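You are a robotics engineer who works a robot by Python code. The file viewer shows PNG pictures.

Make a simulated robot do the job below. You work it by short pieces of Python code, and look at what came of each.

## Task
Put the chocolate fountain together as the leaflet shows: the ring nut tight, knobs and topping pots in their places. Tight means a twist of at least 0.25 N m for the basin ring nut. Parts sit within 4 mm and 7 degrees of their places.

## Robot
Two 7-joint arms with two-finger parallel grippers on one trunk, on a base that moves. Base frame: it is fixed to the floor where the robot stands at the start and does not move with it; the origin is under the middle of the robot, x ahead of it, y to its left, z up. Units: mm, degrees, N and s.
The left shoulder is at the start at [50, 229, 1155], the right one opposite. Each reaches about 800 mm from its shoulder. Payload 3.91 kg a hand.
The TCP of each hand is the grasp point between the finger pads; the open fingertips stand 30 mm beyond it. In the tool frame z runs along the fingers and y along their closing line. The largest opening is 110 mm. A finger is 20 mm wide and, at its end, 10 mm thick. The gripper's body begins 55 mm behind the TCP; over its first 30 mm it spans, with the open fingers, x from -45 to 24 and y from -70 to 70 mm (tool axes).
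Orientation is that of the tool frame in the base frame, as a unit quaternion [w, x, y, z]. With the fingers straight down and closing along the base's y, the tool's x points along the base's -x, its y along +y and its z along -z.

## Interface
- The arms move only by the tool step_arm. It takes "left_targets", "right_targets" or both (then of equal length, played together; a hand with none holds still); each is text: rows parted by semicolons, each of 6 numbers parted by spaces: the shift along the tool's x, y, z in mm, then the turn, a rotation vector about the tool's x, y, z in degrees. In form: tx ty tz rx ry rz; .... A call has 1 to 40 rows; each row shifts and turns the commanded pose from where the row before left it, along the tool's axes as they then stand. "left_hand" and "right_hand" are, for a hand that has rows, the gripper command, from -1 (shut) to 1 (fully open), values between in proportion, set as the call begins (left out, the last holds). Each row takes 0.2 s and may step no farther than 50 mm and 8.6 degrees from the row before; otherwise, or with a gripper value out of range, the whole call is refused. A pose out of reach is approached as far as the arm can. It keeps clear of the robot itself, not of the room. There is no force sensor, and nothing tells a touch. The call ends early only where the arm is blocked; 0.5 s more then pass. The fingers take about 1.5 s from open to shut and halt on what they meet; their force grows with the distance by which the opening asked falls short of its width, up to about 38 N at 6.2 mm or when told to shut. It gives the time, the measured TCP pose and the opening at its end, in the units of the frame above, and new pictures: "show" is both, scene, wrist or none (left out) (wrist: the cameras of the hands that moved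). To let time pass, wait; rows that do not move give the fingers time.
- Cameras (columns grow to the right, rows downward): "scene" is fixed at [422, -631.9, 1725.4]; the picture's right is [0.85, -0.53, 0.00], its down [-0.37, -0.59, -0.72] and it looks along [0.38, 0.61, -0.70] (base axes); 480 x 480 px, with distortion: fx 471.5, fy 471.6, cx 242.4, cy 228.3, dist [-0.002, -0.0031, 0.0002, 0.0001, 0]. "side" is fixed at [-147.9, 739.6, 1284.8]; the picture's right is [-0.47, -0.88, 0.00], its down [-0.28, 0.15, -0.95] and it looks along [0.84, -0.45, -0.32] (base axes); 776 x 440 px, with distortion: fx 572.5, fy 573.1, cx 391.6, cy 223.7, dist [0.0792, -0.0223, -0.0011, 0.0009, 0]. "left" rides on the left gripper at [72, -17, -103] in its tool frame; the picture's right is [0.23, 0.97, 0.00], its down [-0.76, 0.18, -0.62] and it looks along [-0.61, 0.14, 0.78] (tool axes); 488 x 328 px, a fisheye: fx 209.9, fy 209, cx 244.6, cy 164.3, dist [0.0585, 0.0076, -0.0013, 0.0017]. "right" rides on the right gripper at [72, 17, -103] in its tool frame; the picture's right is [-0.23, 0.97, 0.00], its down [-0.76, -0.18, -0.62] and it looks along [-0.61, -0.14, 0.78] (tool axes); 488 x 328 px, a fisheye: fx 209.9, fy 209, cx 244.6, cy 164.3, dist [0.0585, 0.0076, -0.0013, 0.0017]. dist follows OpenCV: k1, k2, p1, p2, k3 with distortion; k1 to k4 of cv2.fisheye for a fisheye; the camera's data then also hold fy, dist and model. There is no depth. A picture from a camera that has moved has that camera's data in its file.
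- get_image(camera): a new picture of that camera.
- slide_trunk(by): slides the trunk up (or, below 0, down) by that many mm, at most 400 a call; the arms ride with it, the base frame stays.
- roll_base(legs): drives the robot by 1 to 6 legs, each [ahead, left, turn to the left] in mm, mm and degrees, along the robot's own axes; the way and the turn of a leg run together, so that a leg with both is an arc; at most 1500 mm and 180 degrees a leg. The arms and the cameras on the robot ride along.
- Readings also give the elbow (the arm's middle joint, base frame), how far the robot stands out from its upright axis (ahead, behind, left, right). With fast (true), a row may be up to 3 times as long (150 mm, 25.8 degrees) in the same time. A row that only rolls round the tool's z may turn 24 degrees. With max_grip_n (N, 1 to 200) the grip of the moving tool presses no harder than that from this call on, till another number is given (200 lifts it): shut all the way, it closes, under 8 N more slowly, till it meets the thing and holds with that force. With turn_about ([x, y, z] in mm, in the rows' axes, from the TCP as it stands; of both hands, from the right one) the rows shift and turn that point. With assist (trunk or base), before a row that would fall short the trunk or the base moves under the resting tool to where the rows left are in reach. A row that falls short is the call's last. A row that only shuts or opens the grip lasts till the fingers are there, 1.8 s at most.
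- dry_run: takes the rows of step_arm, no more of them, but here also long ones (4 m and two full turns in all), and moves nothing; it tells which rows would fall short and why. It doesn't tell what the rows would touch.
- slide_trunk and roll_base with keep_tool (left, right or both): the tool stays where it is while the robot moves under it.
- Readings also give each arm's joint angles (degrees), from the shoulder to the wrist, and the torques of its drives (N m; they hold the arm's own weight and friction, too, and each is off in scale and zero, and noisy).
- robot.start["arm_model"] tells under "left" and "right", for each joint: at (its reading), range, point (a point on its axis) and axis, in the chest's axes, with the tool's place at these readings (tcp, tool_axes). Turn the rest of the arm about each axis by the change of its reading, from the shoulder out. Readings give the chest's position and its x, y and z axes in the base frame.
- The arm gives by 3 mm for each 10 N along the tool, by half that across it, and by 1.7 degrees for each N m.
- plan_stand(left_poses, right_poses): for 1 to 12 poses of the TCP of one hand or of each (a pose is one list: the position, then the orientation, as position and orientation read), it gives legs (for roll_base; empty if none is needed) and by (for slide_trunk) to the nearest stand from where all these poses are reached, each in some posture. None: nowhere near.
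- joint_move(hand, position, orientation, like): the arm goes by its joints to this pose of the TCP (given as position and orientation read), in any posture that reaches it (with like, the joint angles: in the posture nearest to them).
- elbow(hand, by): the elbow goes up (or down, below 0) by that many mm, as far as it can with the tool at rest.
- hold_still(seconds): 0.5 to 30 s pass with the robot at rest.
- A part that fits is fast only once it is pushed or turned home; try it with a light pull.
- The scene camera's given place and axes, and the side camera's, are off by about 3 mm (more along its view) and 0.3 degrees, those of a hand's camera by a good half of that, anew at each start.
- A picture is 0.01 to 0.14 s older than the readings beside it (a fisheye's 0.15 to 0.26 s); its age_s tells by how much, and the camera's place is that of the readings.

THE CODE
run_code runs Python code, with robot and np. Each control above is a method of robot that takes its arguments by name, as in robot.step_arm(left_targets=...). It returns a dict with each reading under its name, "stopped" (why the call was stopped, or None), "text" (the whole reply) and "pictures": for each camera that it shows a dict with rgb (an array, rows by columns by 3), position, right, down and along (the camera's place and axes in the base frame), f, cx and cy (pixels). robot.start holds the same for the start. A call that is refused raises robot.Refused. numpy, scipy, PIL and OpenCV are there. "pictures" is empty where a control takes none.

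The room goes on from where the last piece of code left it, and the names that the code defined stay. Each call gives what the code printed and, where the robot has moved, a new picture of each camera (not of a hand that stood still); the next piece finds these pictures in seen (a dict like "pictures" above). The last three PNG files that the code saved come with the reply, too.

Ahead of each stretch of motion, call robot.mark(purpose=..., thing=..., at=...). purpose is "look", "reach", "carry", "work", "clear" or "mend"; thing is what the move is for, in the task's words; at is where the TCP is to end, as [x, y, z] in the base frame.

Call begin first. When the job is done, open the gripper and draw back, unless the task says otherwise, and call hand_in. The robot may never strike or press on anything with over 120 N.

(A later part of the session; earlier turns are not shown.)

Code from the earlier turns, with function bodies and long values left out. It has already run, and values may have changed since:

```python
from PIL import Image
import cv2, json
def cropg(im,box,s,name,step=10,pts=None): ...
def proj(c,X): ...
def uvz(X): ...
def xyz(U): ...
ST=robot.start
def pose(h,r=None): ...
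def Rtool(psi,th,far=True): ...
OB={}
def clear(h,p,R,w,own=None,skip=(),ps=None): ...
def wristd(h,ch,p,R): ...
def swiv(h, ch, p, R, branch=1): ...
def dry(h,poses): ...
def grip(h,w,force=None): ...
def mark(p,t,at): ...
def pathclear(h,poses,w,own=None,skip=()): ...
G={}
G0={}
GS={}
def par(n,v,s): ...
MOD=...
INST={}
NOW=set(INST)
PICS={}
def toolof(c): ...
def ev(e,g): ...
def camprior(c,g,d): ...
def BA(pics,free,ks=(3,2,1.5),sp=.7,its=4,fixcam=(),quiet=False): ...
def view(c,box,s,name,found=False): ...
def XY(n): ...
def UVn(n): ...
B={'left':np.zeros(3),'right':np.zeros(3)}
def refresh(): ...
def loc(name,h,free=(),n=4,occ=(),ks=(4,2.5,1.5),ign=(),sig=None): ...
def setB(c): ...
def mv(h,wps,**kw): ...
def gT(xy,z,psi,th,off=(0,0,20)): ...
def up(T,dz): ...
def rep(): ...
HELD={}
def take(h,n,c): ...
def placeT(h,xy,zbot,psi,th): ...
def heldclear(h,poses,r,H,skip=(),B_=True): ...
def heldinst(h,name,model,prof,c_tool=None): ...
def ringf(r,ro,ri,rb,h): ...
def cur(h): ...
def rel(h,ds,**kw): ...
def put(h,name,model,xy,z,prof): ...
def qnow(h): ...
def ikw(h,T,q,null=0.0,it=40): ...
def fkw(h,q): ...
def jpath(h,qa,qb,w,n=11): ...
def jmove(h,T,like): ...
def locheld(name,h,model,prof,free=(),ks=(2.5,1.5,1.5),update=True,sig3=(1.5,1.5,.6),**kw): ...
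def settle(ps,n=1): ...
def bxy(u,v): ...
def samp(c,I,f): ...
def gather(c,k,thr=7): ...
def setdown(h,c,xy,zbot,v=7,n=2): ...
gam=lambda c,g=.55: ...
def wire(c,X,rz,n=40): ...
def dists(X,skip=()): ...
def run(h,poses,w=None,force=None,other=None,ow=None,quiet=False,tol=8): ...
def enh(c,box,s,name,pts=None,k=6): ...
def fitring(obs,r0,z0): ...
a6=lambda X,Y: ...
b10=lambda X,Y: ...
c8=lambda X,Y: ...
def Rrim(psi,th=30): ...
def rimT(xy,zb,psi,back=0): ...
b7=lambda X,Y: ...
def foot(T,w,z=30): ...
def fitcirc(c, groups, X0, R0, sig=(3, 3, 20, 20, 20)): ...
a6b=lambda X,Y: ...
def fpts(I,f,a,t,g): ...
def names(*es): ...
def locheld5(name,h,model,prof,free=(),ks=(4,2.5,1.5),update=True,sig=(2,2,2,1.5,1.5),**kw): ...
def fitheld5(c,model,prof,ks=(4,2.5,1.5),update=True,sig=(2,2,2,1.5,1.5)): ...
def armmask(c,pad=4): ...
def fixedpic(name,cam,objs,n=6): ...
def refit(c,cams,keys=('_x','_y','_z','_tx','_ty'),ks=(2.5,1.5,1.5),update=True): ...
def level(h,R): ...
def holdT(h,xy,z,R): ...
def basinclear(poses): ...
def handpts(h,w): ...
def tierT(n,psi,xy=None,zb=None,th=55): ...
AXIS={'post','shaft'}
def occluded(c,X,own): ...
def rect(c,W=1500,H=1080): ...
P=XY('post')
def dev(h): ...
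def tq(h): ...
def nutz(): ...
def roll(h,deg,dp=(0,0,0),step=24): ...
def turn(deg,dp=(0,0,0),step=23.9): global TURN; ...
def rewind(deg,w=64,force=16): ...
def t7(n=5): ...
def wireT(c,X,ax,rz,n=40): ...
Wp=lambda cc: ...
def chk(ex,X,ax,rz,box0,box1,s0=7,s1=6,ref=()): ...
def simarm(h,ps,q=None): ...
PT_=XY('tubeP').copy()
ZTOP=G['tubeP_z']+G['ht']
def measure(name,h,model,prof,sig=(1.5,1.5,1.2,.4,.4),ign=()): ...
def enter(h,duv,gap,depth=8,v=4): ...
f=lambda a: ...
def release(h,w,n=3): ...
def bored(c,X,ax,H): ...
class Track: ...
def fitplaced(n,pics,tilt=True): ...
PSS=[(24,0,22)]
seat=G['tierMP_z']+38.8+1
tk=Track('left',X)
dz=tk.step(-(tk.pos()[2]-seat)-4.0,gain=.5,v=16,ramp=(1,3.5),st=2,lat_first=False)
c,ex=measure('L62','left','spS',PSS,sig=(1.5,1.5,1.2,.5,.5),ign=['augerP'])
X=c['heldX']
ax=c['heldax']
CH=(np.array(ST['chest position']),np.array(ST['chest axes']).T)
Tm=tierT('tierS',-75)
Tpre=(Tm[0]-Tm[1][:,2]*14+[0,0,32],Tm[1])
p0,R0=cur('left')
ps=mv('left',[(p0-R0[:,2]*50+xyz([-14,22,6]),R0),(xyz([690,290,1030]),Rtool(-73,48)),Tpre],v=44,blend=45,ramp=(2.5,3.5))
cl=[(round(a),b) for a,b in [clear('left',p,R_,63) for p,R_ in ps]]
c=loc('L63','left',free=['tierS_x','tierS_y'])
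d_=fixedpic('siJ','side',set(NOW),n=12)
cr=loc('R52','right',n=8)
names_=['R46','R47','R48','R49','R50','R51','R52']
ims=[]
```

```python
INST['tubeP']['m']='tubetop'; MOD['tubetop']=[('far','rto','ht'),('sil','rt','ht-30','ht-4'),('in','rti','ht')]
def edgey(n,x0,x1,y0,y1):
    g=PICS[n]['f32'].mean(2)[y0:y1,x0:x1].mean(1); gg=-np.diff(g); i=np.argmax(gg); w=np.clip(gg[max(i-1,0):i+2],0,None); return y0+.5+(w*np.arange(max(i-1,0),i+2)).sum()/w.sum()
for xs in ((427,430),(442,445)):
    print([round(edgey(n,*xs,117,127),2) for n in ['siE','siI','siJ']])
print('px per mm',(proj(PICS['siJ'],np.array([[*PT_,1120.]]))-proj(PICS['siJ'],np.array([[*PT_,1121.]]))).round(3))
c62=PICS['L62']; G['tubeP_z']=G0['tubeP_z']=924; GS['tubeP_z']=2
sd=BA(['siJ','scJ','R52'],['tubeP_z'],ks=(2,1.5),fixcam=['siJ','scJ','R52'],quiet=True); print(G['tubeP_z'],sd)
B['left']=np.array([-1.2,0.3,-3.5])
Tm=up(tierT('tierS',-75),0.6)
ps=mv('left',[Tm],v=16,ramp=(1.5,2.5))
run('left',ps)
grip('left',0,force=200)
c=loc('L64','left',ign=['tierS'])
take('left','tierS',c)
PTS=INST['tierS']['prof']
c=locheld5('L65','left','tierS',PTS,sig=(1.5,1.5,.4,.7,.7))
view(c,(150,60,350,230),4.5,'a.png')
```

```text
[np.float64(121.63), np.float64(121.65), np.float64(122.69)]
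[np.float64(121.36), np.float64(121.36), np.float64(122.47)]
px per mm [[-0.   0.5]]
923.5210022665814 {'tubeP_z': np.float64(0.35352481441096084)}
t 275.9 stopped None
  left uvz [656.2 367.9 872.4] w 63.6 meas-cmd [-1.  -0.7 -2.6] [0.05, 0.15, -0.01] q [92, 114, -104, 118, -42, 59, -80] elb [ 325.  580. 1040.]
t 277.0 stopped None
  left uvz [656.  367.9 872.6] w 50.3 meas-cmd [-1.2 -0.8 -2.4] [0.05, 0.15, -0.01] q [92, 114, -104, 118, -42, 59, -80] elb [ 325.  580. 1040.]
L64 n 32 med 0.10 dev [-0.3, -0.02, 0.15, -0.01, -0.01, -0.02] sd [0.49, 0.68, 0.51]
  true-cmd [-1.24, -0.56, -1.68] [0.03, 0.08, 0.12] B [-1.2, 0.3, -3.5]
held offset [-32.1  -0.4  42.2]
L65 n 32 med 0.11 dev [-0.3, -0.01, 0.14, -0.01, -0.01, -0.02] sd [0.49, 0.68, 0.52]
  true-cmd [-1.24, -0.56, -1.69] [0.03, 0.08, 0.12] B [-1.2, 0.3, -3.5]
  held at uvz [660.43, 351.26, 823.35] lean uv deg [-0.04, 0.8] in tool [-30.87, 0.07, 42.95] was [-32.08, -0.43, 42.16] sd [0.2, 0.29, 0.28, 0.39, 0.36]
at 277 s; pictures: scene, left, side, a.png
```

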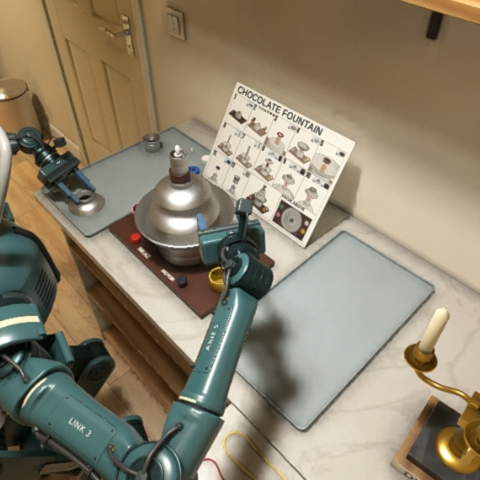

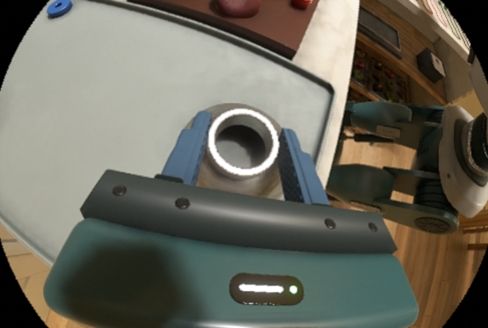

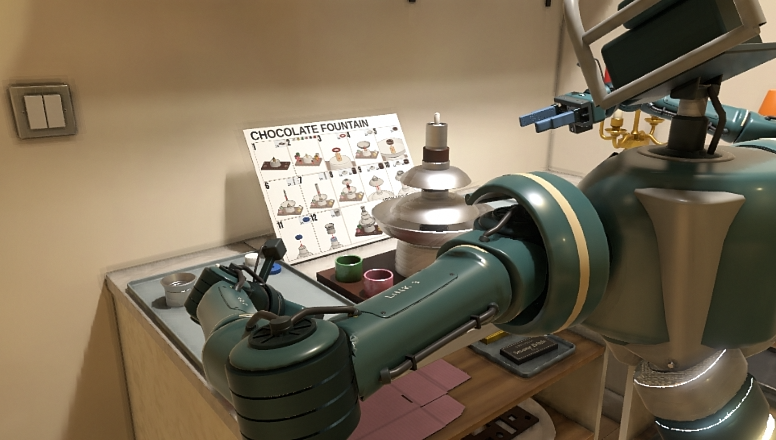

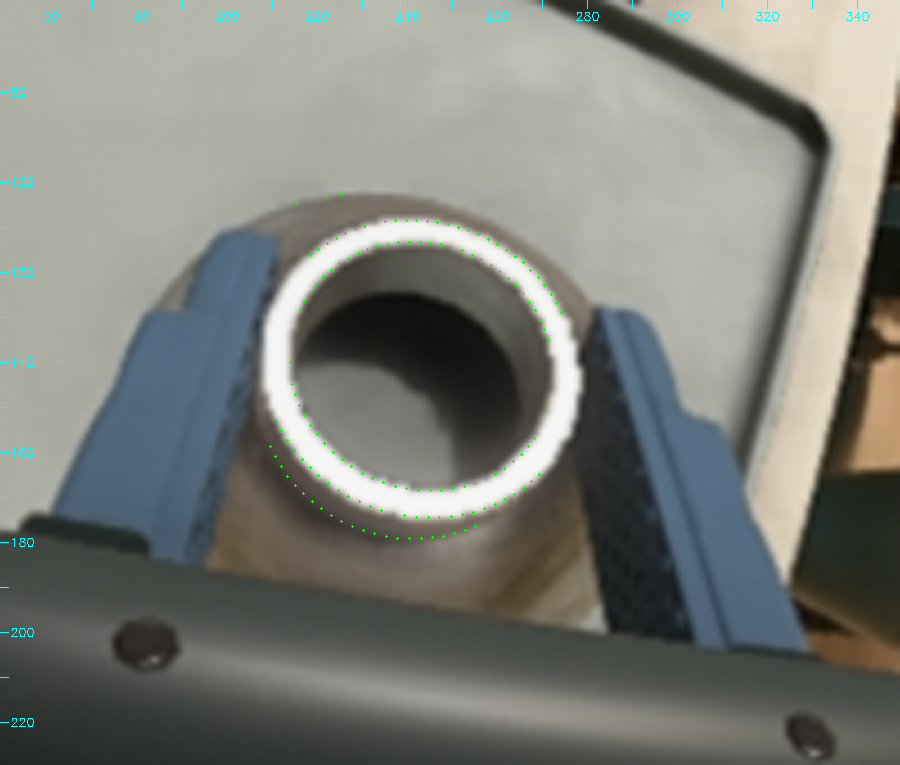

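```python
G['tubeP_z']=923.8; ZTOP=G['tubeP_z']+G['ht']; OB['tubeP']=(PT_.copy(),[(20,923,ZTOP)])
tp,tR=toolof(c); a=tR@HELD['left']['ax']*.3+np.array([0,0,.7]); HELD['left']['ax']=tR.T@(a/np.linalg.norm(a))
p0,R0=cur('left'); BS=G['HS']-18
R=level('left',Rtool(-55,55)); B['left']=np.array([0.3,-0.2,-2.0]); T=holdT('left',PT_,ZTOP+7-BS,R)
ps=mv('left',[(p0+xyz([5,0,110]),R0),(np.r_[(p0*.6+T[0]*.4)[:2]+xyz([12,0,0])[:2],T[0][2]+42],Rtool(-64,55)),up(T,57),T],v=42,blend=45,ramp=(2.5,4))
hc=heldclear('left',ps,52,4); hh=[round(clear('left',p,R_,52)[0]) for p,R_ in ps]
dr=dry('left',ps); print(len(ps),hc,hh,dr,[a[2] for a in simarm('left',ps)])
assert min(a[0] for a in hc[2:])>17 and 'every row' in dr
seat=G['spSP_z']+22+.7
mark('carry','small tier',holdT('left',PT_,seat-BS,R)[0])
run('left',settle(ps,2))
c,ex=measure('L66','left','tierS',PTS,sig=(1.5,1.5,1.2,1,1))
X=c['heldX'];ax=c['heldax']
cropg(gam(c,.8),(195,98,290,188),9,'a.png',pts=wire(c,[*PT_,ZTOP],[(20,0),(16.85,0)],n=70)+wire(c,[*P,1140.6],[(5,0)],n=24))
chk(ex,X,ax,[(52,0),(25.3,34.9)],(140,120,215,185),(400,95,475,150),10,10,ref=[(20,ZTOP-35)])
print('bore bottom',uvz(X+ax*BS))
```

```text
18 [(7.4, 'rim', 0), (23.8, 'rim', 1), (64.5, 'rim', 2), (105.1, 'rim', 3), (131.0, 'pinkP', 4), (138.4, 'basinP', 5), (139.0, 'basinP', 6), (147.8, 'tierMP', 7), (147.4, 'tierMP', 8), (133.1, 'tubeP', 9), (98.5, 'tubeP', 10), (63.6, 'tubeP', 11), (31.1, 'augerP', 12), (23.5, 'augerP', 13), (43.4, 'augerP', 14), (33.8, 'tubeP', 15), (32.0, 'tubeP', 16), (32.0, 'tubeP', 17)] [34, 55, 94, 134, 172, 194, 194, 201, 200, 179, 149, 116, 85, 59, 44, 26, 21, 18] every row is in reach [349, 346, 345, 346, 340, 339, 343, 351, 365, 377, 381, 384, 391, 403, 408, 396, 386, 383]
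t 281.1 stopped None
  left uvz [ 759.7   32.1 1160.4] w 50.3 meas-cmd [ 1.   0.5 -1.8] [0.05, 0.33, 0.16] q [110, 44, -71, 110, -91, 66, 31] elb [ 633.  427. 1139.]
L66 n 11 med 0.17 dev [-0.65, -0.34, -0.28, -0.03, 0.06, -0.0] sd [0.64, 0.68, 0.68]
  true-cmd [0.5, 0.2, -1.87] [-0.01, 0.35, 0.12] B [0.83, 0.28, -2.23]
  held at uvz [768.54, 18.27, 1110.78] lean uv deg [0.3, -0.04] in tool [-30.71, -0.09, 42.18] was [-30.87, 0.07, 42.95] sd [0.19, 0.32, 0.32, 0.47, 0.3]
  refit uvz [768.61, 18.07, 1110.49] lean [0.25, 0.14] in tool [-30.82, -0.03, 42.51] sd [0.15, 0.2, 0.17, 0.32, 0.25]
  to axis uv [ 0.1 -0.7] (hand only [ 0.2 -1. ] )
bore bottom [ 768.7   18.1 1127.4]
at 281 s; pictures: scene, left, side, a.png, b.png, c.png
```

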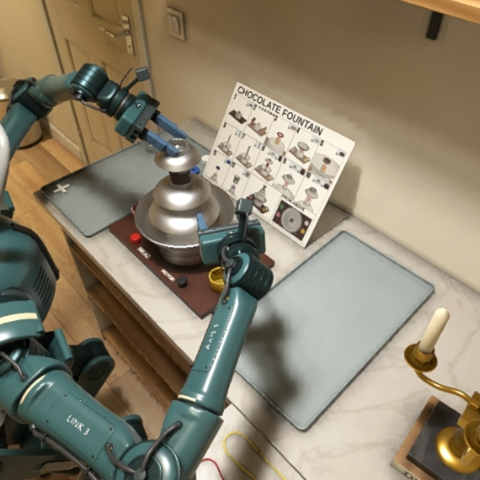

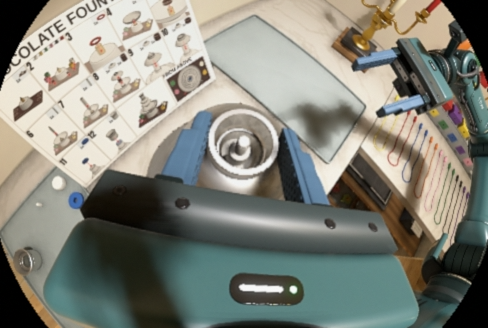

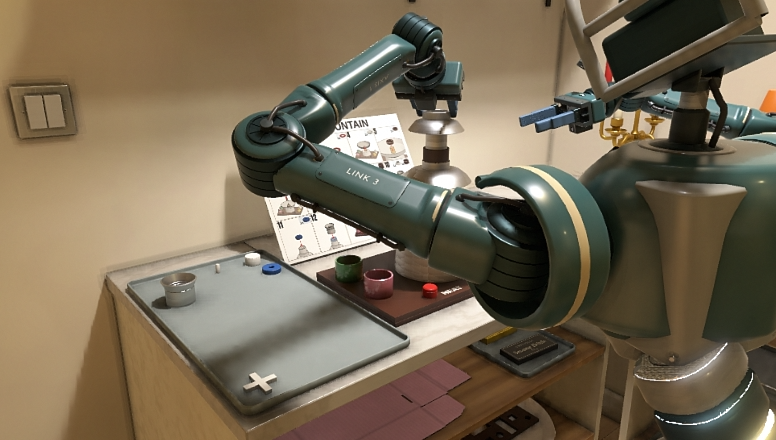

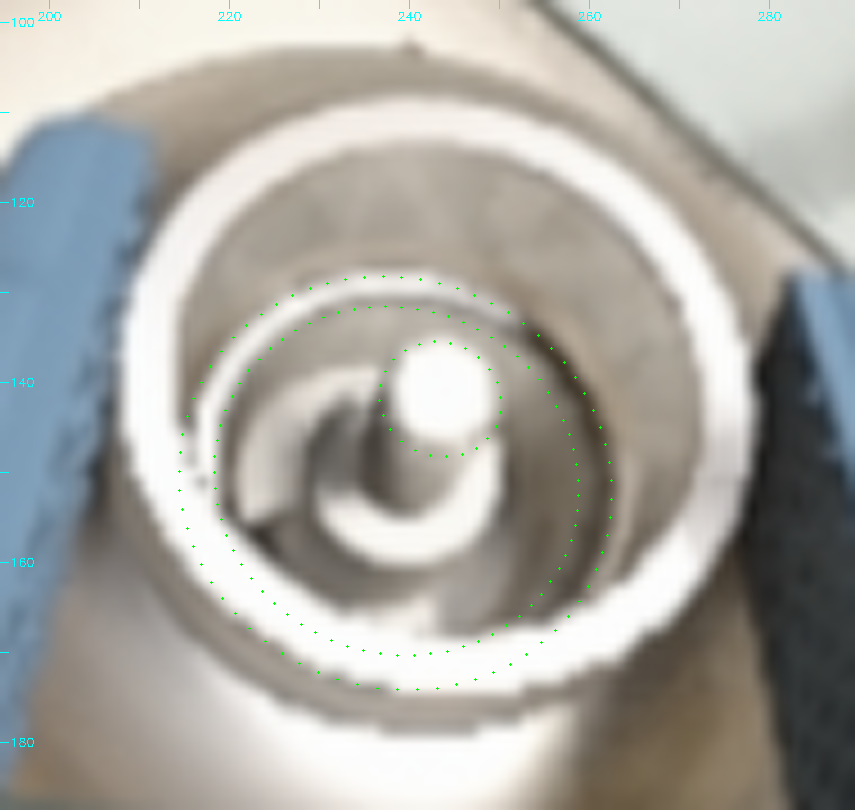

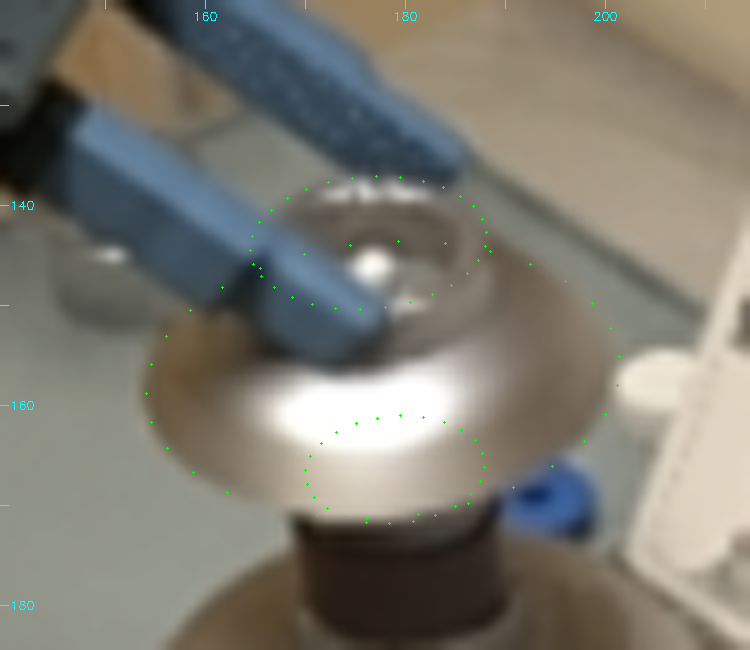

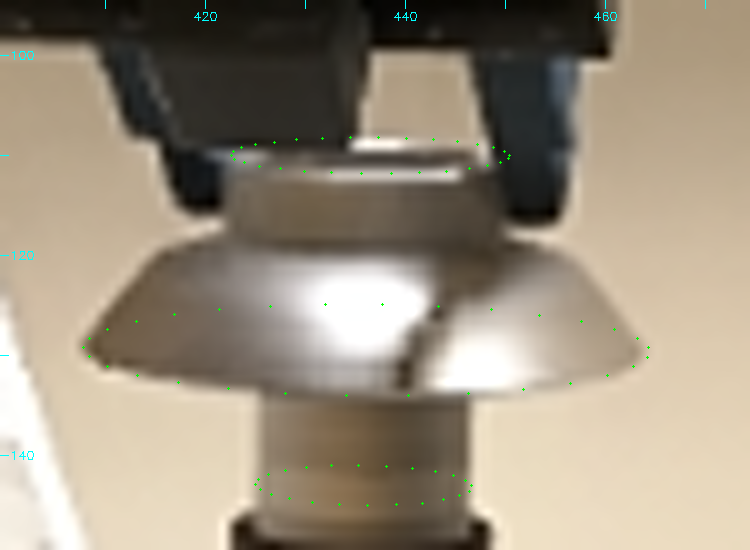

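```python
tk=Track('left',np.r_[PT_+xyz([-0.2,0.95,0])[:2],1127.2])
dz=tk.step(-15,gain=.7,v=4)
assert dz<1.0
dz=tk.step(-(tk.pos()[2]-seat)-5.0,gain=.5,v=13,ramp=(1,3),st=2,lat_first=False)
c,ex=measure('L67','left','tierS',PTS,sig=(1.5,1.5,1.5,1,1),ign=['augerP'])
X=c['heldX'];ax=c['heldax']
cr=loc('R53','right',n=8,ign=['spSP'])
cropg(gam(cr,.8),(165,10,275,110),8,'a.png',pts=wireT(cr,X,ax,[(52,0),(25.3,34.9)],n=40))
print(ex[1]['f32'].mean(2)[118:129,428:431].mean(1).round())
CH=(np.array(ST['chest position']),np.array(ST['chest axes']).T)
for th in (0,15,25,35):
  for psi in (-20,-40,-55,-70):
    R_=Rtool(psi,th); zt=30-(2.2+10*np.sin(np.radians(th)))/np.cos(np.radians(th))*0
    T=gT(XY('blue'),G['ZT']+2.0,psi,th,(-10*np.sign(th)*0,0,30)); s=swiv('left',CH,*T)
    print(th,psi,f(clear('left',*up(T,10*np.sin(np.radians(th))),50,own='blue')),round(wristd('left',CH,*T)),None if s is None else (round(s[0]),s[1].astype(int).tolist()))
```

```text
282.6 z 1112.0 err [ 1.  -0.7] dev [ 0.2  0.8 -2. ] [10.7 -1.2  5.7 -2.8]
284.3 z 1078.7 err [1.6 0.6] dev [-1.  -0.2  4.8] [ 6.8 -0.8  2.1 -0.6]
L67 n 82 med 0.28 dev [-0.69, 0.3, -1.0, 0.01, 0.02, -0.0] sd [0.26, 0.28, 0.42]
  true-cmd [-1.05, 0.43, 3.31] [-0.3, -0.38, 0.02] B [-0.51, -0.37, 2.37]
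  held at uvz [768.3, 17.42, 1061.06] lean uv deg [-0.51, 0.36] in tool [-30.72, -0.16, 42.22] was [-30.71, -0.09, 42.18] sd [0.38, 0.45, 1.07, 0.66, 0.5]
  refit uvz [768.32, 17.39, 1060.95] lean [-0.44, 0.42] in tool [-30.79, -0.16, 42.32] sd [0.22, 0.38, 0.28, 0.57, 0.34]
  to axis uv [ 0.4 -0.1] (hand only [ 0.4 -0.1] )
R53 n 222 med 0.27 dev [0.54, -2.03, -1.49, -0.21, -0.02, -0.07] sd [0.51, 0.45, 0.46]
  true-cmd [0.19, -1.87, -0.57] [-0.42, -0.2, -0.17] B [0.3, -0.2, -1.0]
[ 9. 32. 30. 11.  6. 10. 12. 14. 16. 16. 17.]
0 -20 (-5.0, 'fin-rim') 607 (20, [89, 21, -91, 22, -89, 89, -8])
0 -40 (-16.4, 'body-leaflet') 607 (20, [89, 21, -91, 22, -89, 89, -28])
0 -55 (-20.4, 'body-leaflet') 607 (20, [89, 21, -91, 22, -89, 89, -43])
0 -70 (-3.4, 'body-leaflet') 607 (20, [89, 21, -91, 22, -89, 89, -58])
15 -20 (-4.9, 'fin-rim') 553 (41, [88, 41, -89, 58, -94, 74, 9])
15 -40 (-3.7, 'fin-rim') 564 (40, [87, 40, -87, 53, -89, 75, -16])
15 -55 (-1.8, 'fin-rim') 575 (38, [87, 38, -86, 47, -85, 77, -35])
15 -70 (5.1, 'fin-rim') 589 (34, [87, 34, -85, 39, -82, 81, -55])
25 -20 (-4.8, 'fin-rim') 520 (51, [84, 48, -86, 71, -100, 64, 15])
25 -40 (-2.8, 'fin-rim') 538 (49, [82, 48, -82, 64, -90, 66, -14])
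25 -55 (-0.7, 'fin-rim') 558 (45, [82, 45, -80, 56, -82, 70, -36])
25 -70 (5.7, 'fin-rim') 580 (39, [83, 40, -80, 44, -77, 76, -58])
35 -20 (-4.7, 'fin-rim') 491 (56, [80, 54, -84, 81, -108, 54, 22])
35 -40 (-0.6, 'fin-rim') 517 (60, [77, 54, -78, 72, -90, 55, -14])
35 -55 (2.3, 'fin-rim') 544 (54, [77, 51, -75, 62, -78, 61, -39])
35 -70 (6.9, 'fin-rim') 575 (44, [78, 45, -75, 47, -70, 71, -62])
at 284 s; pictures: scene, left, side, a.png
```

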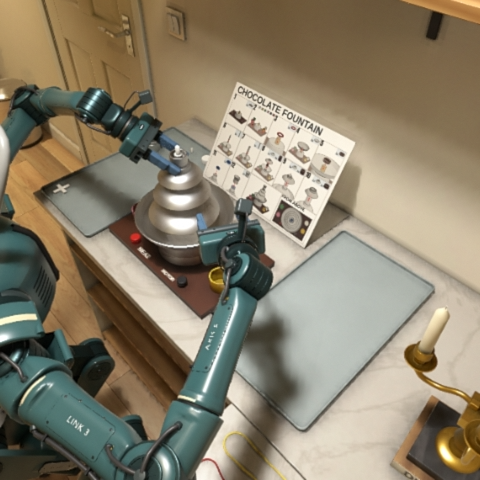

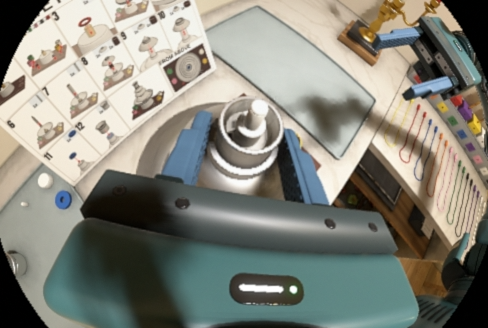

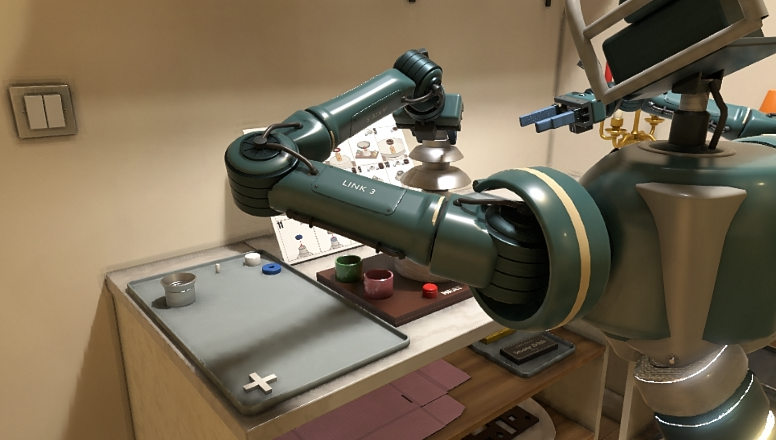

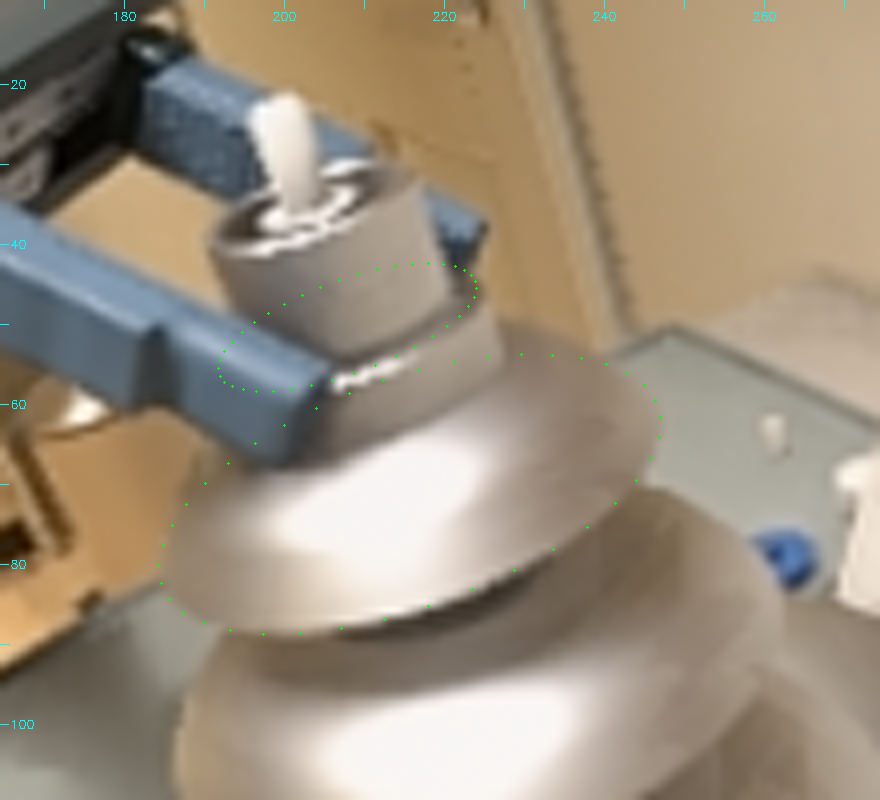

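```python
par('tierSP_z',1061.0,1); put('left','tierSP','tierS',PT_,'tierSP_z',PTS); AXIS.add('tierSP'); INST['spSP']['m']=None
par('rbi',5.7,.5); MOD['blue']=[('far','rb','hb'),('near','rb','0'),('in','rbi','hb'),('near','rb','hb')]
sd=BA(['L47','L48','L49','L53','L54','L33'],['blue_x','blue_y','rb','hb','rbi'],ks=(2,1.5),fixcam=['L47','L48','L49','L53','L54','L33'],quiet=True); refresh()
print({k:(round(G[k],2),round(v,2)) for k,v in sd.items()},UVn('blue'))
L=lambda v,z: np.array([xyz([u,v,z]) for u in range(900,1060,5)])
for n,fn,box in (('L49','a.png',(290,60,400,190)),('L54','b.png',(190,5,300,100))):
    cc=PICS[n]; cropg(cc['rgb'],box,8,fn,pts=[proj(cc,L(236,G['ZT'])),proj(cc,L(232,834))]+wire(cc,[*XY('blue'),G['ZT']],[(G['rb'],G['hb']),(G['rbi'],G['hb'])],n=30))
```

```text
{'blue_x': (np.float64(911.74), np.float64(0.11)), 'blue_y': (np.float64(449.4), np.float64(0.13)), 'rb': (np.float64(18.67), np.float64(0.07)), 'hb': (np.float64(8.36), np.float64(0.22)), 'rbi': (np.float64(5.54), np.float64(0.12))} [982.1 262. ]
at 284 s; pictures: a.png, b.png
```

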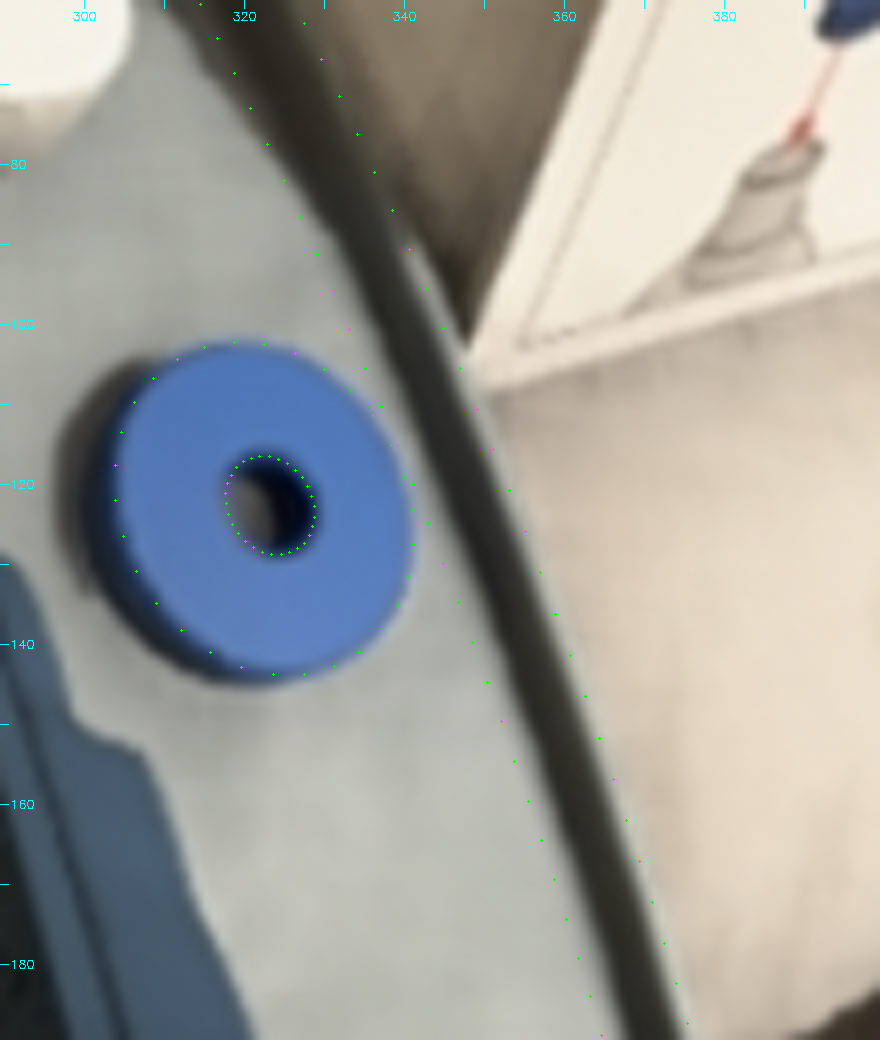

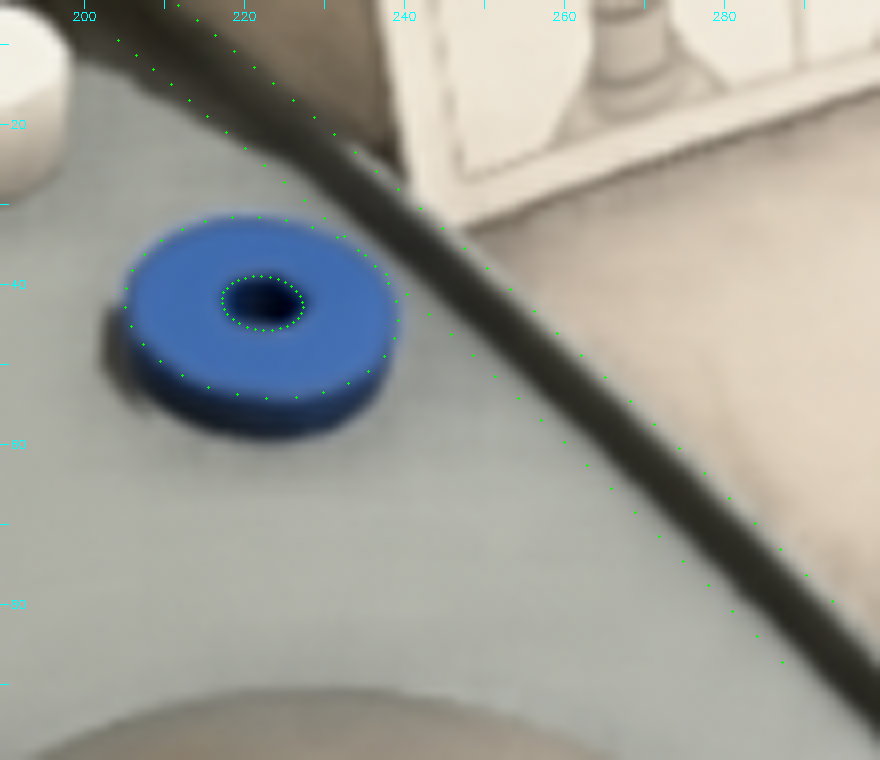

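```python
def cornerT(xy,z,psi,th,back=2.5):
    R_=Rtool(psi,th); hd=R_[:,2]*[1,1,0]; hd/=np.linalg.norm(hd)
    return gT(np.array(xy)-hd[:2]*back,z,psi,th,(-10,0,30))
for psi,th in ((-68,22),(-72,25),(-75,28)):
    T=cornerT(XY('blue'),G['ZT']+1.8,psi,th,4); print(psi,th,f(clear('left',*T,48,own='blue')),round(wristd('left',CH,*T)),swiv('left',CH,*T))
B['left']=np.array([-0.3,0.3,-2.4])
Tb=cornerT(XY('blue'),G['ZT']+1.8,-70,23,4); Tpre=(Tb[0]-Tb[1][:,2]*8+[0,0,22],Tb[1])
p0,R0=pose('left')
mark('clear','small tier',p0-R0[:,2]*60)
release('left',62,2)
p0,R0=cur('left')
ps=mv('left',[(p0-R0[:,2]*55+[0,0,12],R0),(xyz([900,270,1010]),Rtool(-66,33)),(Tpre[0]+xyz([-6,12,35]),Tb[1]),Tpre],v=44,blend=45,ramp=(2.5,3.5))
cl=[(round(a),b) for a,b in [clear('left',p,R_,62 if i<5 else 50) for i,(p,R_) in enumerate(ps)]]
dr=dry('left',ps); print(len(ps),cl,dr,[a[2] for a in simarm('left',ps)])
assert min(a for a,b in cl[2:])>13 and 'every row' in dr
mark('reach','blue disc',Tb[0])
```

```text
-68 22 (-0.2, 'fin-rim') 581 (np.float64(38.06817337477449), array([ 85.,  39., -82.,  44., -79.,  77., -54.]), array([ 660.,  399., 1033.]))
-72 25 (2.1, 'fin-rim') 584 (np.float64(37.68624538852554), array([ 84.,  39., -80.,  42., -76.,  77., -60.]), array([ 659.,  399., 1029.]))
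-75 28 (4.0, 'fin-rim') 588 (np.float64(37.119500245402286), array([ 83.,  39., -79.,  40., -73.,  78., -66.]), array([ 659.,  399., 1026.]))
t 285.2 stopped None
  left uvz [ 758.8   32.  1111.6] w 62.4 meas-cmd [-0.3  1.4 -1.3] [-0.08, -0.0, 0.18] q [106, 46, -75, 116, -96, 61, 34] elb [ 632.  441. 1118.]
15 [(5, 'fin-tierSP'), (13, 'fin-tubeP'), (22, 'fin-tubeP'), (30, 'fin-tierSP'), (37, 'fin-tierSP'), (62, 'fin-tierSP'), (86, 'fin-tierMP'), (96, 'fin-basinP'), (110, 'fin-basinP'), (103, 'fin-leaflet'), (65, 'fin-leaflet'), (44, 'fin-leaflet'), (42, 'fin-leaflet'), (26, 'fin-stub'), (21, 'fin-stub')] every row is in reach [357, 354, 357, 373, 391, 411, 434, 460, 487, 515, 540, 567, 579, 581, 582]
at 285 s; pictures: scene, left, side
```

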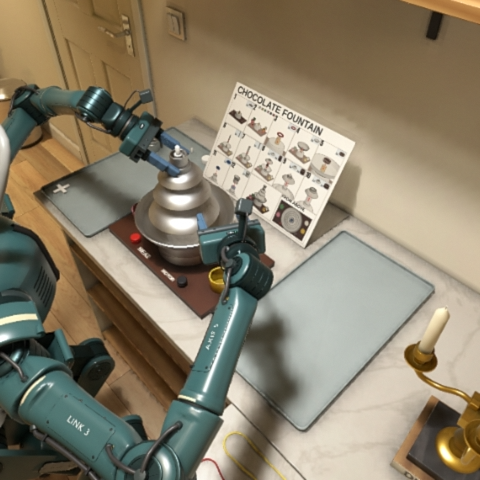

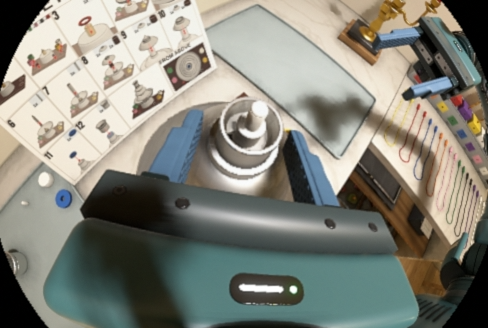

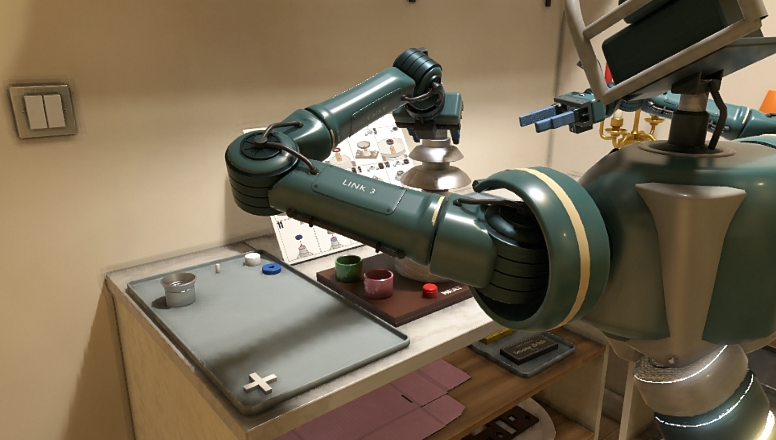

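```python
GB=(-79,23,3.5)
Tb=cornerT(XY('blue'),G['ZT']+1.8,*GB); print(f(clear('left',*Tb,48,own='blue')),round(wristd('left',CH,*Tb)),swiv('left',CH,*Tb))
Tpre=(Tb[0]-Tb[1][:,2]*8+[0,0,22],Tb[1])
ps=mv('left',[(p0-R0[:,2]*55+[0,0,12],R0),(xyz([895,270,1010]),Rtool(-72,33)),(Tpre[0]+xyz([-8,10,35]),Tb[1]),Tpre],v=44,blend=45,ramp=(2.5,3.5))
cl=[(round(a),b) for a,b in [clear('left',p,R_,62 if i<5 else 50) for i,(p,R_) in enumerate(ps)]]
dr=dry('left',ps+mv('left',[Tb])[-1:]); print(len(ps),cl,dr,[a[2] for a in simarm('left',ps)])
assert min(a for a,b in cl[2:])>13 and 'every row' in dr
mark('reach','blue disc',Tb[0])
run('left',ps[:4],quiet=True) if False else None
run('left',settle(ps,2),w=60)
c=loc('L68','left',free=['blue_x','blue_y']); refresh(); print(UVn('blue'))
s=fixedpic('scK','scene',set(NOW),n=12); d_=fixedpic('siK','side',set(NOW),n=12); cr=loc('R54','right',n=8)
fitplaced('tierSP',['scK','siK','R54'])
print([round(edgey(n,427,430,117,127),2) for n in ['siE','siJ','siK']])
view(c,(150,40,350,230),4.5,'a.png'); cropg(d_['rgb'],(390,100,480,200),9,'c.png',pts=wire(d_,[*PT_,G['tierSP_z']],[(52,0),(25.3,34.9)],n=30))
```

```text
(4.9, 'fin-rim') 595 (np.float64(31.80885630843266), array([ 85.,  34., -81.,  34., -75.,  82., -70.]), array([ 668.,  377., 1034.]))
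15 [(5, 'fin-tierSP'), (13, 'fin-tubeP'), (22, 'fin-tubeP'), (31, 'fin-tierSP'), (37, 'fin-tierSP'), (63, 'fin-tierSP'), (86, 'fin-tierMP'), (96, 'fin-basinP'), (109, 'fin-basinP'), (104, 'fin-leaflet'), (66, 'fin-leaflet'), (37, 'fin-leaflet'), (36, 'fin-leaflet'), (24, 'fin-stub'), (19, 'fin-stub')] every row is in reach [357, 354, 357, 374, 393, 414, 439, 465, 494, 523, 550, 577, 591, 594, 595]
t 288.8 stopped None
  left uvz [978.6 271.9 885.7] w 60.6 meas-cmd [-2.3  0.8 -2.2] [-0.0, -0.18, 0.13] q [88, 35, -80, 35, -77, 84, -68] elb [ 664.  382. 1049.]
L68 n 212 med 0.42 dev [0.32, 0.43, -0.67, 0.08, -0.03, -0.01] sd [0.48, 0.46, 0.43]
  true-cmd [-1.09, 0.57, -2.53] [0.07, -0.18, 0.1] B [-0.3, 0.3, -2.4]
[982.1 262.8]
R54 n 272 med 0.23 dev [0.59, -1.85, -1.6, -0.21, -0.03, -0.06] sd [0.49, 0.44, 0.4]
  true-cmd [0.73, -1.6, -0.68] [-0.46, -0.17, -0.15] B [0.3, -0.2, -1.0]
tierSP [768.7  17.7] {'_x': (750.33, 0.35), '_y': (168.01, 0.58), '_z': (1060.66, 0.22), '_tx': (-0.01, 0.46), '_ty': (-0.08, 0.49)}
[np.float64(121.63), np.float64(122.69), np.float64(122.68)]
at 289 s; pictures: scene, left, side, a.png, c.png
```

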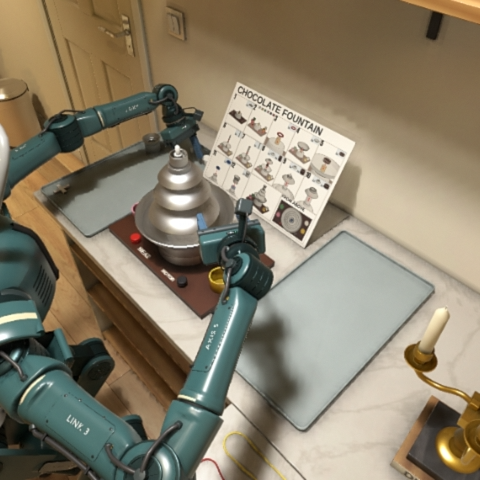

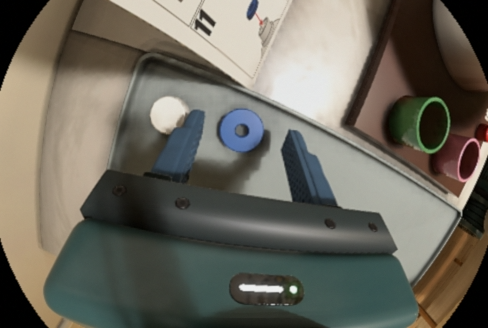

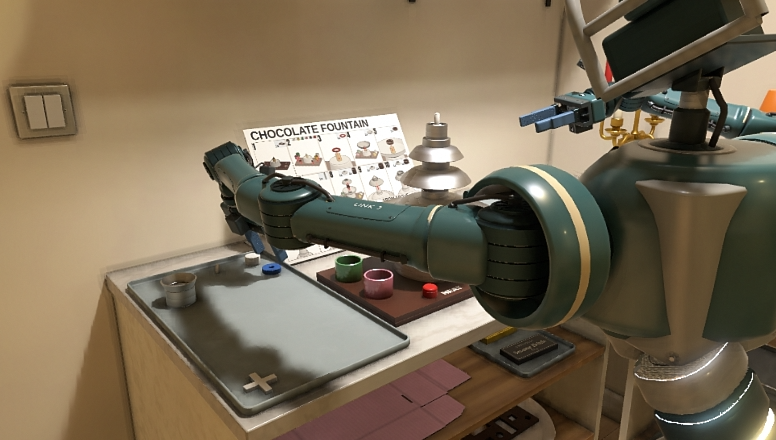

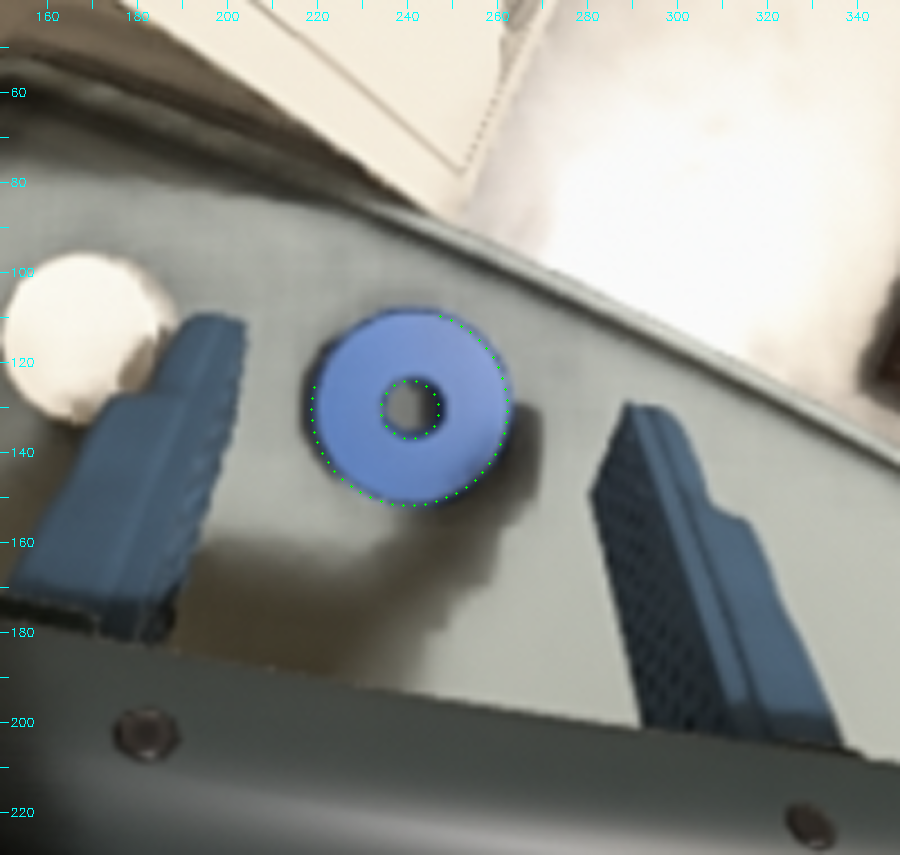

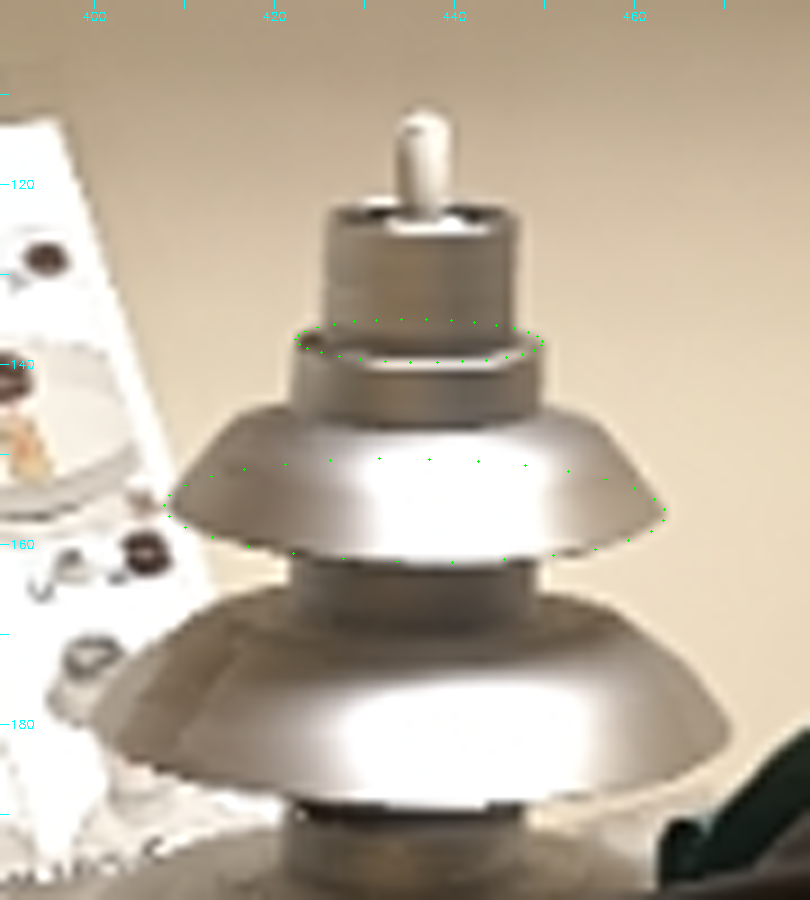

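```python
G['blue_x'],G['blue_y']=911.76,449.5; refresh()
B['left']=np.array([-1.1,0.6,-2.5])
Tb=cornerT(XY('blue'),G['ZT']+2.0,*GB)
ps=mv('left',[Tb],v=11,ramp=(2,2.5)); print(len(ps),pathclear('left',ps,48,own='blue'))
run('left',settle(ps,1),w=47); print(dev('left'),tq('left'))
p_,R_=pose('left'); print('corner z by reading',(p_+R_@[-10,0,30])[2]-G['ZT'])
grip('left',0,force=22)
c=loc('L69','left',ign=['blue'])
take('left','blue',c)
MOD['blue']=[('all','rb','hb'),('in','rbi','hb')]
PB=[(19,0,8.3)]
c=locheld5('L70','left','blue',PB,sig=(1.5,1.5,.4,.5,.5))
view(c,(180,80,310,200),7,'a.png')
```

```text
5 (4.4, 'fin-rim', 4)
t 290.2 stopped None
  left uvz [982.1 268.3 856.5] w 47.2 meas-cmd [-0.1  1.  -2.3] [-0.0, -0.18, 0.13] q [84, 35, -80, 35, -77, 82, -70] elb [ 667.  379. 1034.]
(array([ 0.1,  1. , -2.3]), array([ 0.2,  0.1, -0.1])) [15.8  0.3  3.5  0.8  0.4 -0.2 -0. ]
corner z by reading 2.159379009391955
t 291.4 stopped None
  left uvz [981.  268.7 856.8] w 36.5 meas-cmd [-1.3  1.2 -2. ] [-0.0, -0.18, 0.13] q [85, 35, -80, 35, -77, 82, -70] elb [ 667.  379. 1034.]
L69 n 122 med 0.61 dev [0.39, 0.26, -0.63, 0.02, -0.04, 0.0] sd [0.54, 0.47, 0.41]
  true-cmd [-0.4, 1.38, -2.1] [0.01, -0.25, 0.12] B [-1.1, 0.6, -2.5]
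held offset [-7.3  1.1 33.7]
L70 n 126 med 0.73 dev [0.4, 0.13, -0.63, 0.03, -0.04, 0.01] sd [0.54, 0.48, 0.41]
  true-cmd [-0.39, 1.25, -2.1] [0.02, -0.25, 0.12] B [-1.1, 0.6, -2.5]
  held at uvz [982.47, 262.67, 822.72] lean uv deg [-0.02, 0.07] in tool [-7.93, 0.66, 33.6] was [-7.35, 1.1, 33.74] sd [0.19, 0.15, 0.38, 0.5, 0.5]
at 291 s; pictures: scene, left, side, a.png
```

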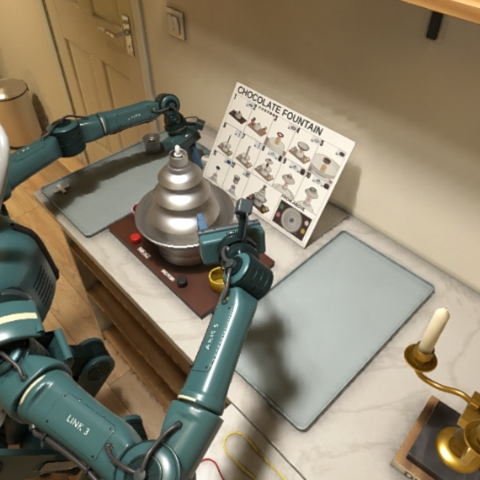

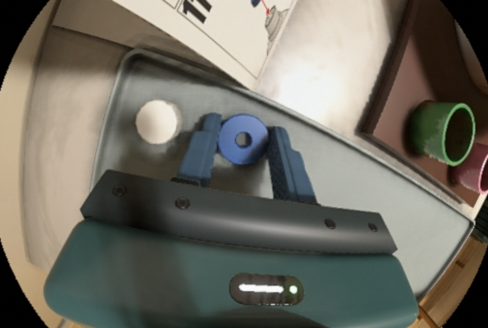

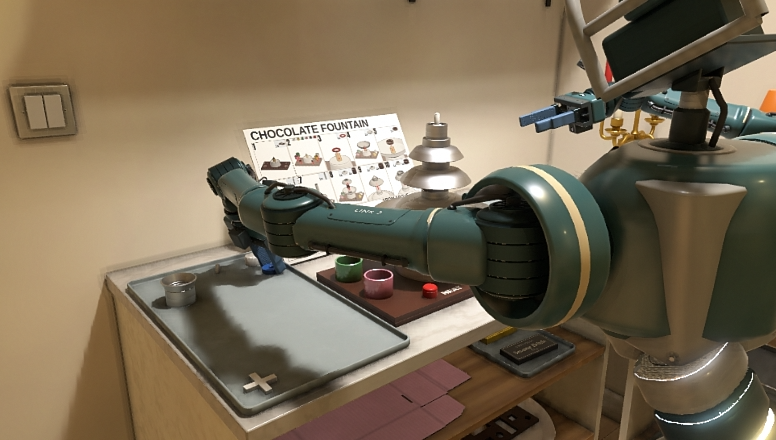

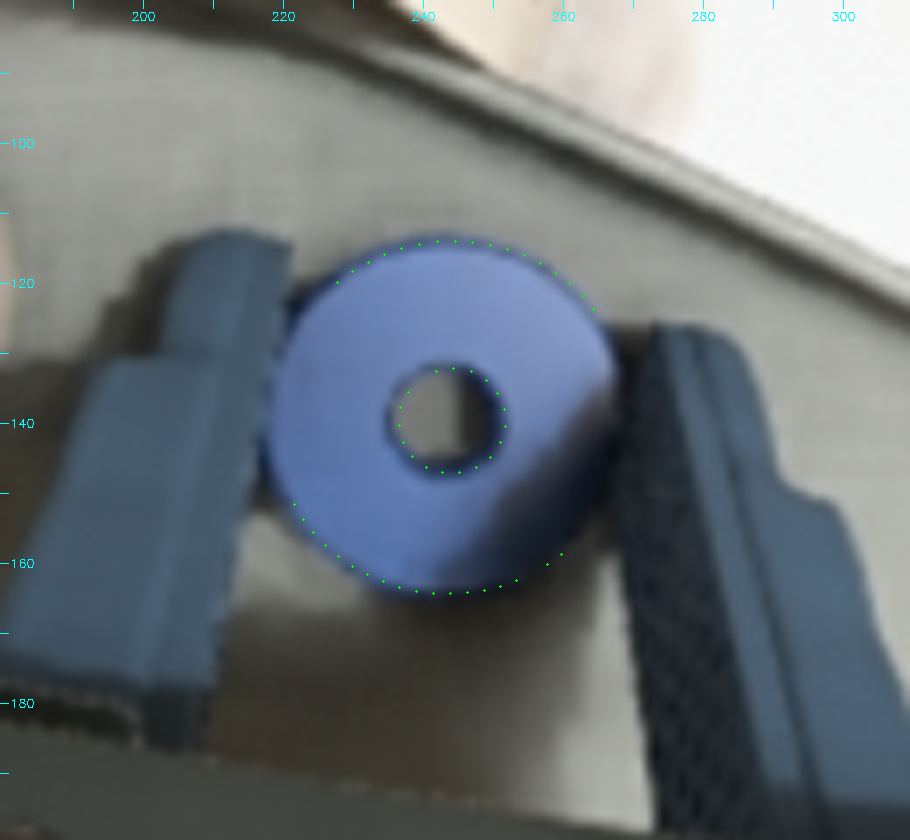

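```python
tp,tR=toolof(c); HELD['left']['ax']=tR.T@np.array([0,0,1.]); HELD['left']['o']=np.array([-7.7,0.1,33.65])
par('rbi',6.0,.3); par('rb',18.9,.3)
p0,R0=cur('left')
R=level('left',Rtool(-56,23)); B['left']=np.array([0.3,-0.2,-2.0]); T=holdT('left',P,1147,R)
ps=mv('left',[(p0+xyz([-6,6,60]),R0),(np.r_[(p0*.55+T[0]*.45)[:2]+xyz([-12,12,0])[:2],T[0][2]-5],R),up(T,22),T],v=43,blend=30,ramp=(2.5,3.5))
hc=heldclear('left',ps,19,8); hh=[round(clear('left',p,R_,37)[0]) for p,R_ in ps]
dr=dry('left',ps); print(len(ps),hc,hh,dr,[a[2] for a in simarm('left',ps)])
assert 'every row' in dr and min(hh[1:-2])>14
mark('carry','blue disc',holdT('left',P,ZTOP,R)[0])
run('left',settle(ps,2))
c,ex=measure('L71','left','blue',PB,sig=(1.0,1.0,.8,.5,.5))
X=c['heldX'];ax=c['heldax']
cropg(gam(c,.8),(205,103,285,178),11,'a.png',pts=wire(c,[*P,1140.6],[(5,0)],n=24)+wireT(c,X,ax,[(18.9,8.3),(6,8.3)],n=40))
chk(ex,X,ax,[(19,0),(19,8.3)],(155,125,205,175),(412,95,462,135),13,15,ref=[(5,1140.6),(20,ZTOP)])
```

```text
16 [(7.0, 'rim', 0), (20.9, 'leaflet', 1), (32.0, 'leaflet', 2), (60.9, 'leaflet', 3), (91.6, 'leaflet', 4), (122.3, 'leaflet', 5), (132.3, 'basinP', 6), (143.0, 'tierMP', 7), (134.9, 'tierSP', 8), (122.0, 'tierSP', 9), (89.1, 'tubeP', 10), (55.9, 'tubeP', 11), (26.1, 'augerP', 12), (24.0, 'augerP', 13), (17.8, 'augerP', 14), (14.9, 'augerP', 15)] [11, 28, 28, 56, 87, 117, 132, 134, 129, 118, 83, 52, 29, 29, 21, 17] every row is in reach [595, 592, 584, 568, 556, 547, 542, 540, 542, 539, 528, 520, 515, 512, 503, 499]
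t 295.1 stopped None
  left uvz [ 764.1   23.3 1182.7] w 36.5 meas-cmd [-0.8  0.3 -0.3] [-0.06, 0.15, 0.12] q [120, 24, -76, 78, -73, 97, 18] elb [ 644.  329. 1203.]
L71 n 300 med 0.25 dev [0.41, -0.76, 0.12, 0.02, 0.07, -0.02] sd [0.37, 0.36, 0.37]
  true-cmd [-0.3, -0.36, -0.77] [-0.07, 0.25, 0.13] B [-0.39, 0.1, -1.19]
  held at uvz [767.74, 17.82, 1147.93] lean uv deg [0.22, 0.06] in tool [-7.99, -0.05, 33.84] was [-7.7, 0.1, 33.65] sd [0.19, 0.15, 0.58, 0.5, 0.49]
  refit uvz [767.74, 17.82, 1147.95] lean [0.29, 0.02] in tool [-7.99, -0.05, 33.82] sd [0.19, 0.15, 0.51, 0.49, 0.49]
  to axis uv [ 1.  -0.5] (hand only [ 1.  -0.5] )
at 295 s; pictures: scene, left, side, a.png, b.png, c.png
```

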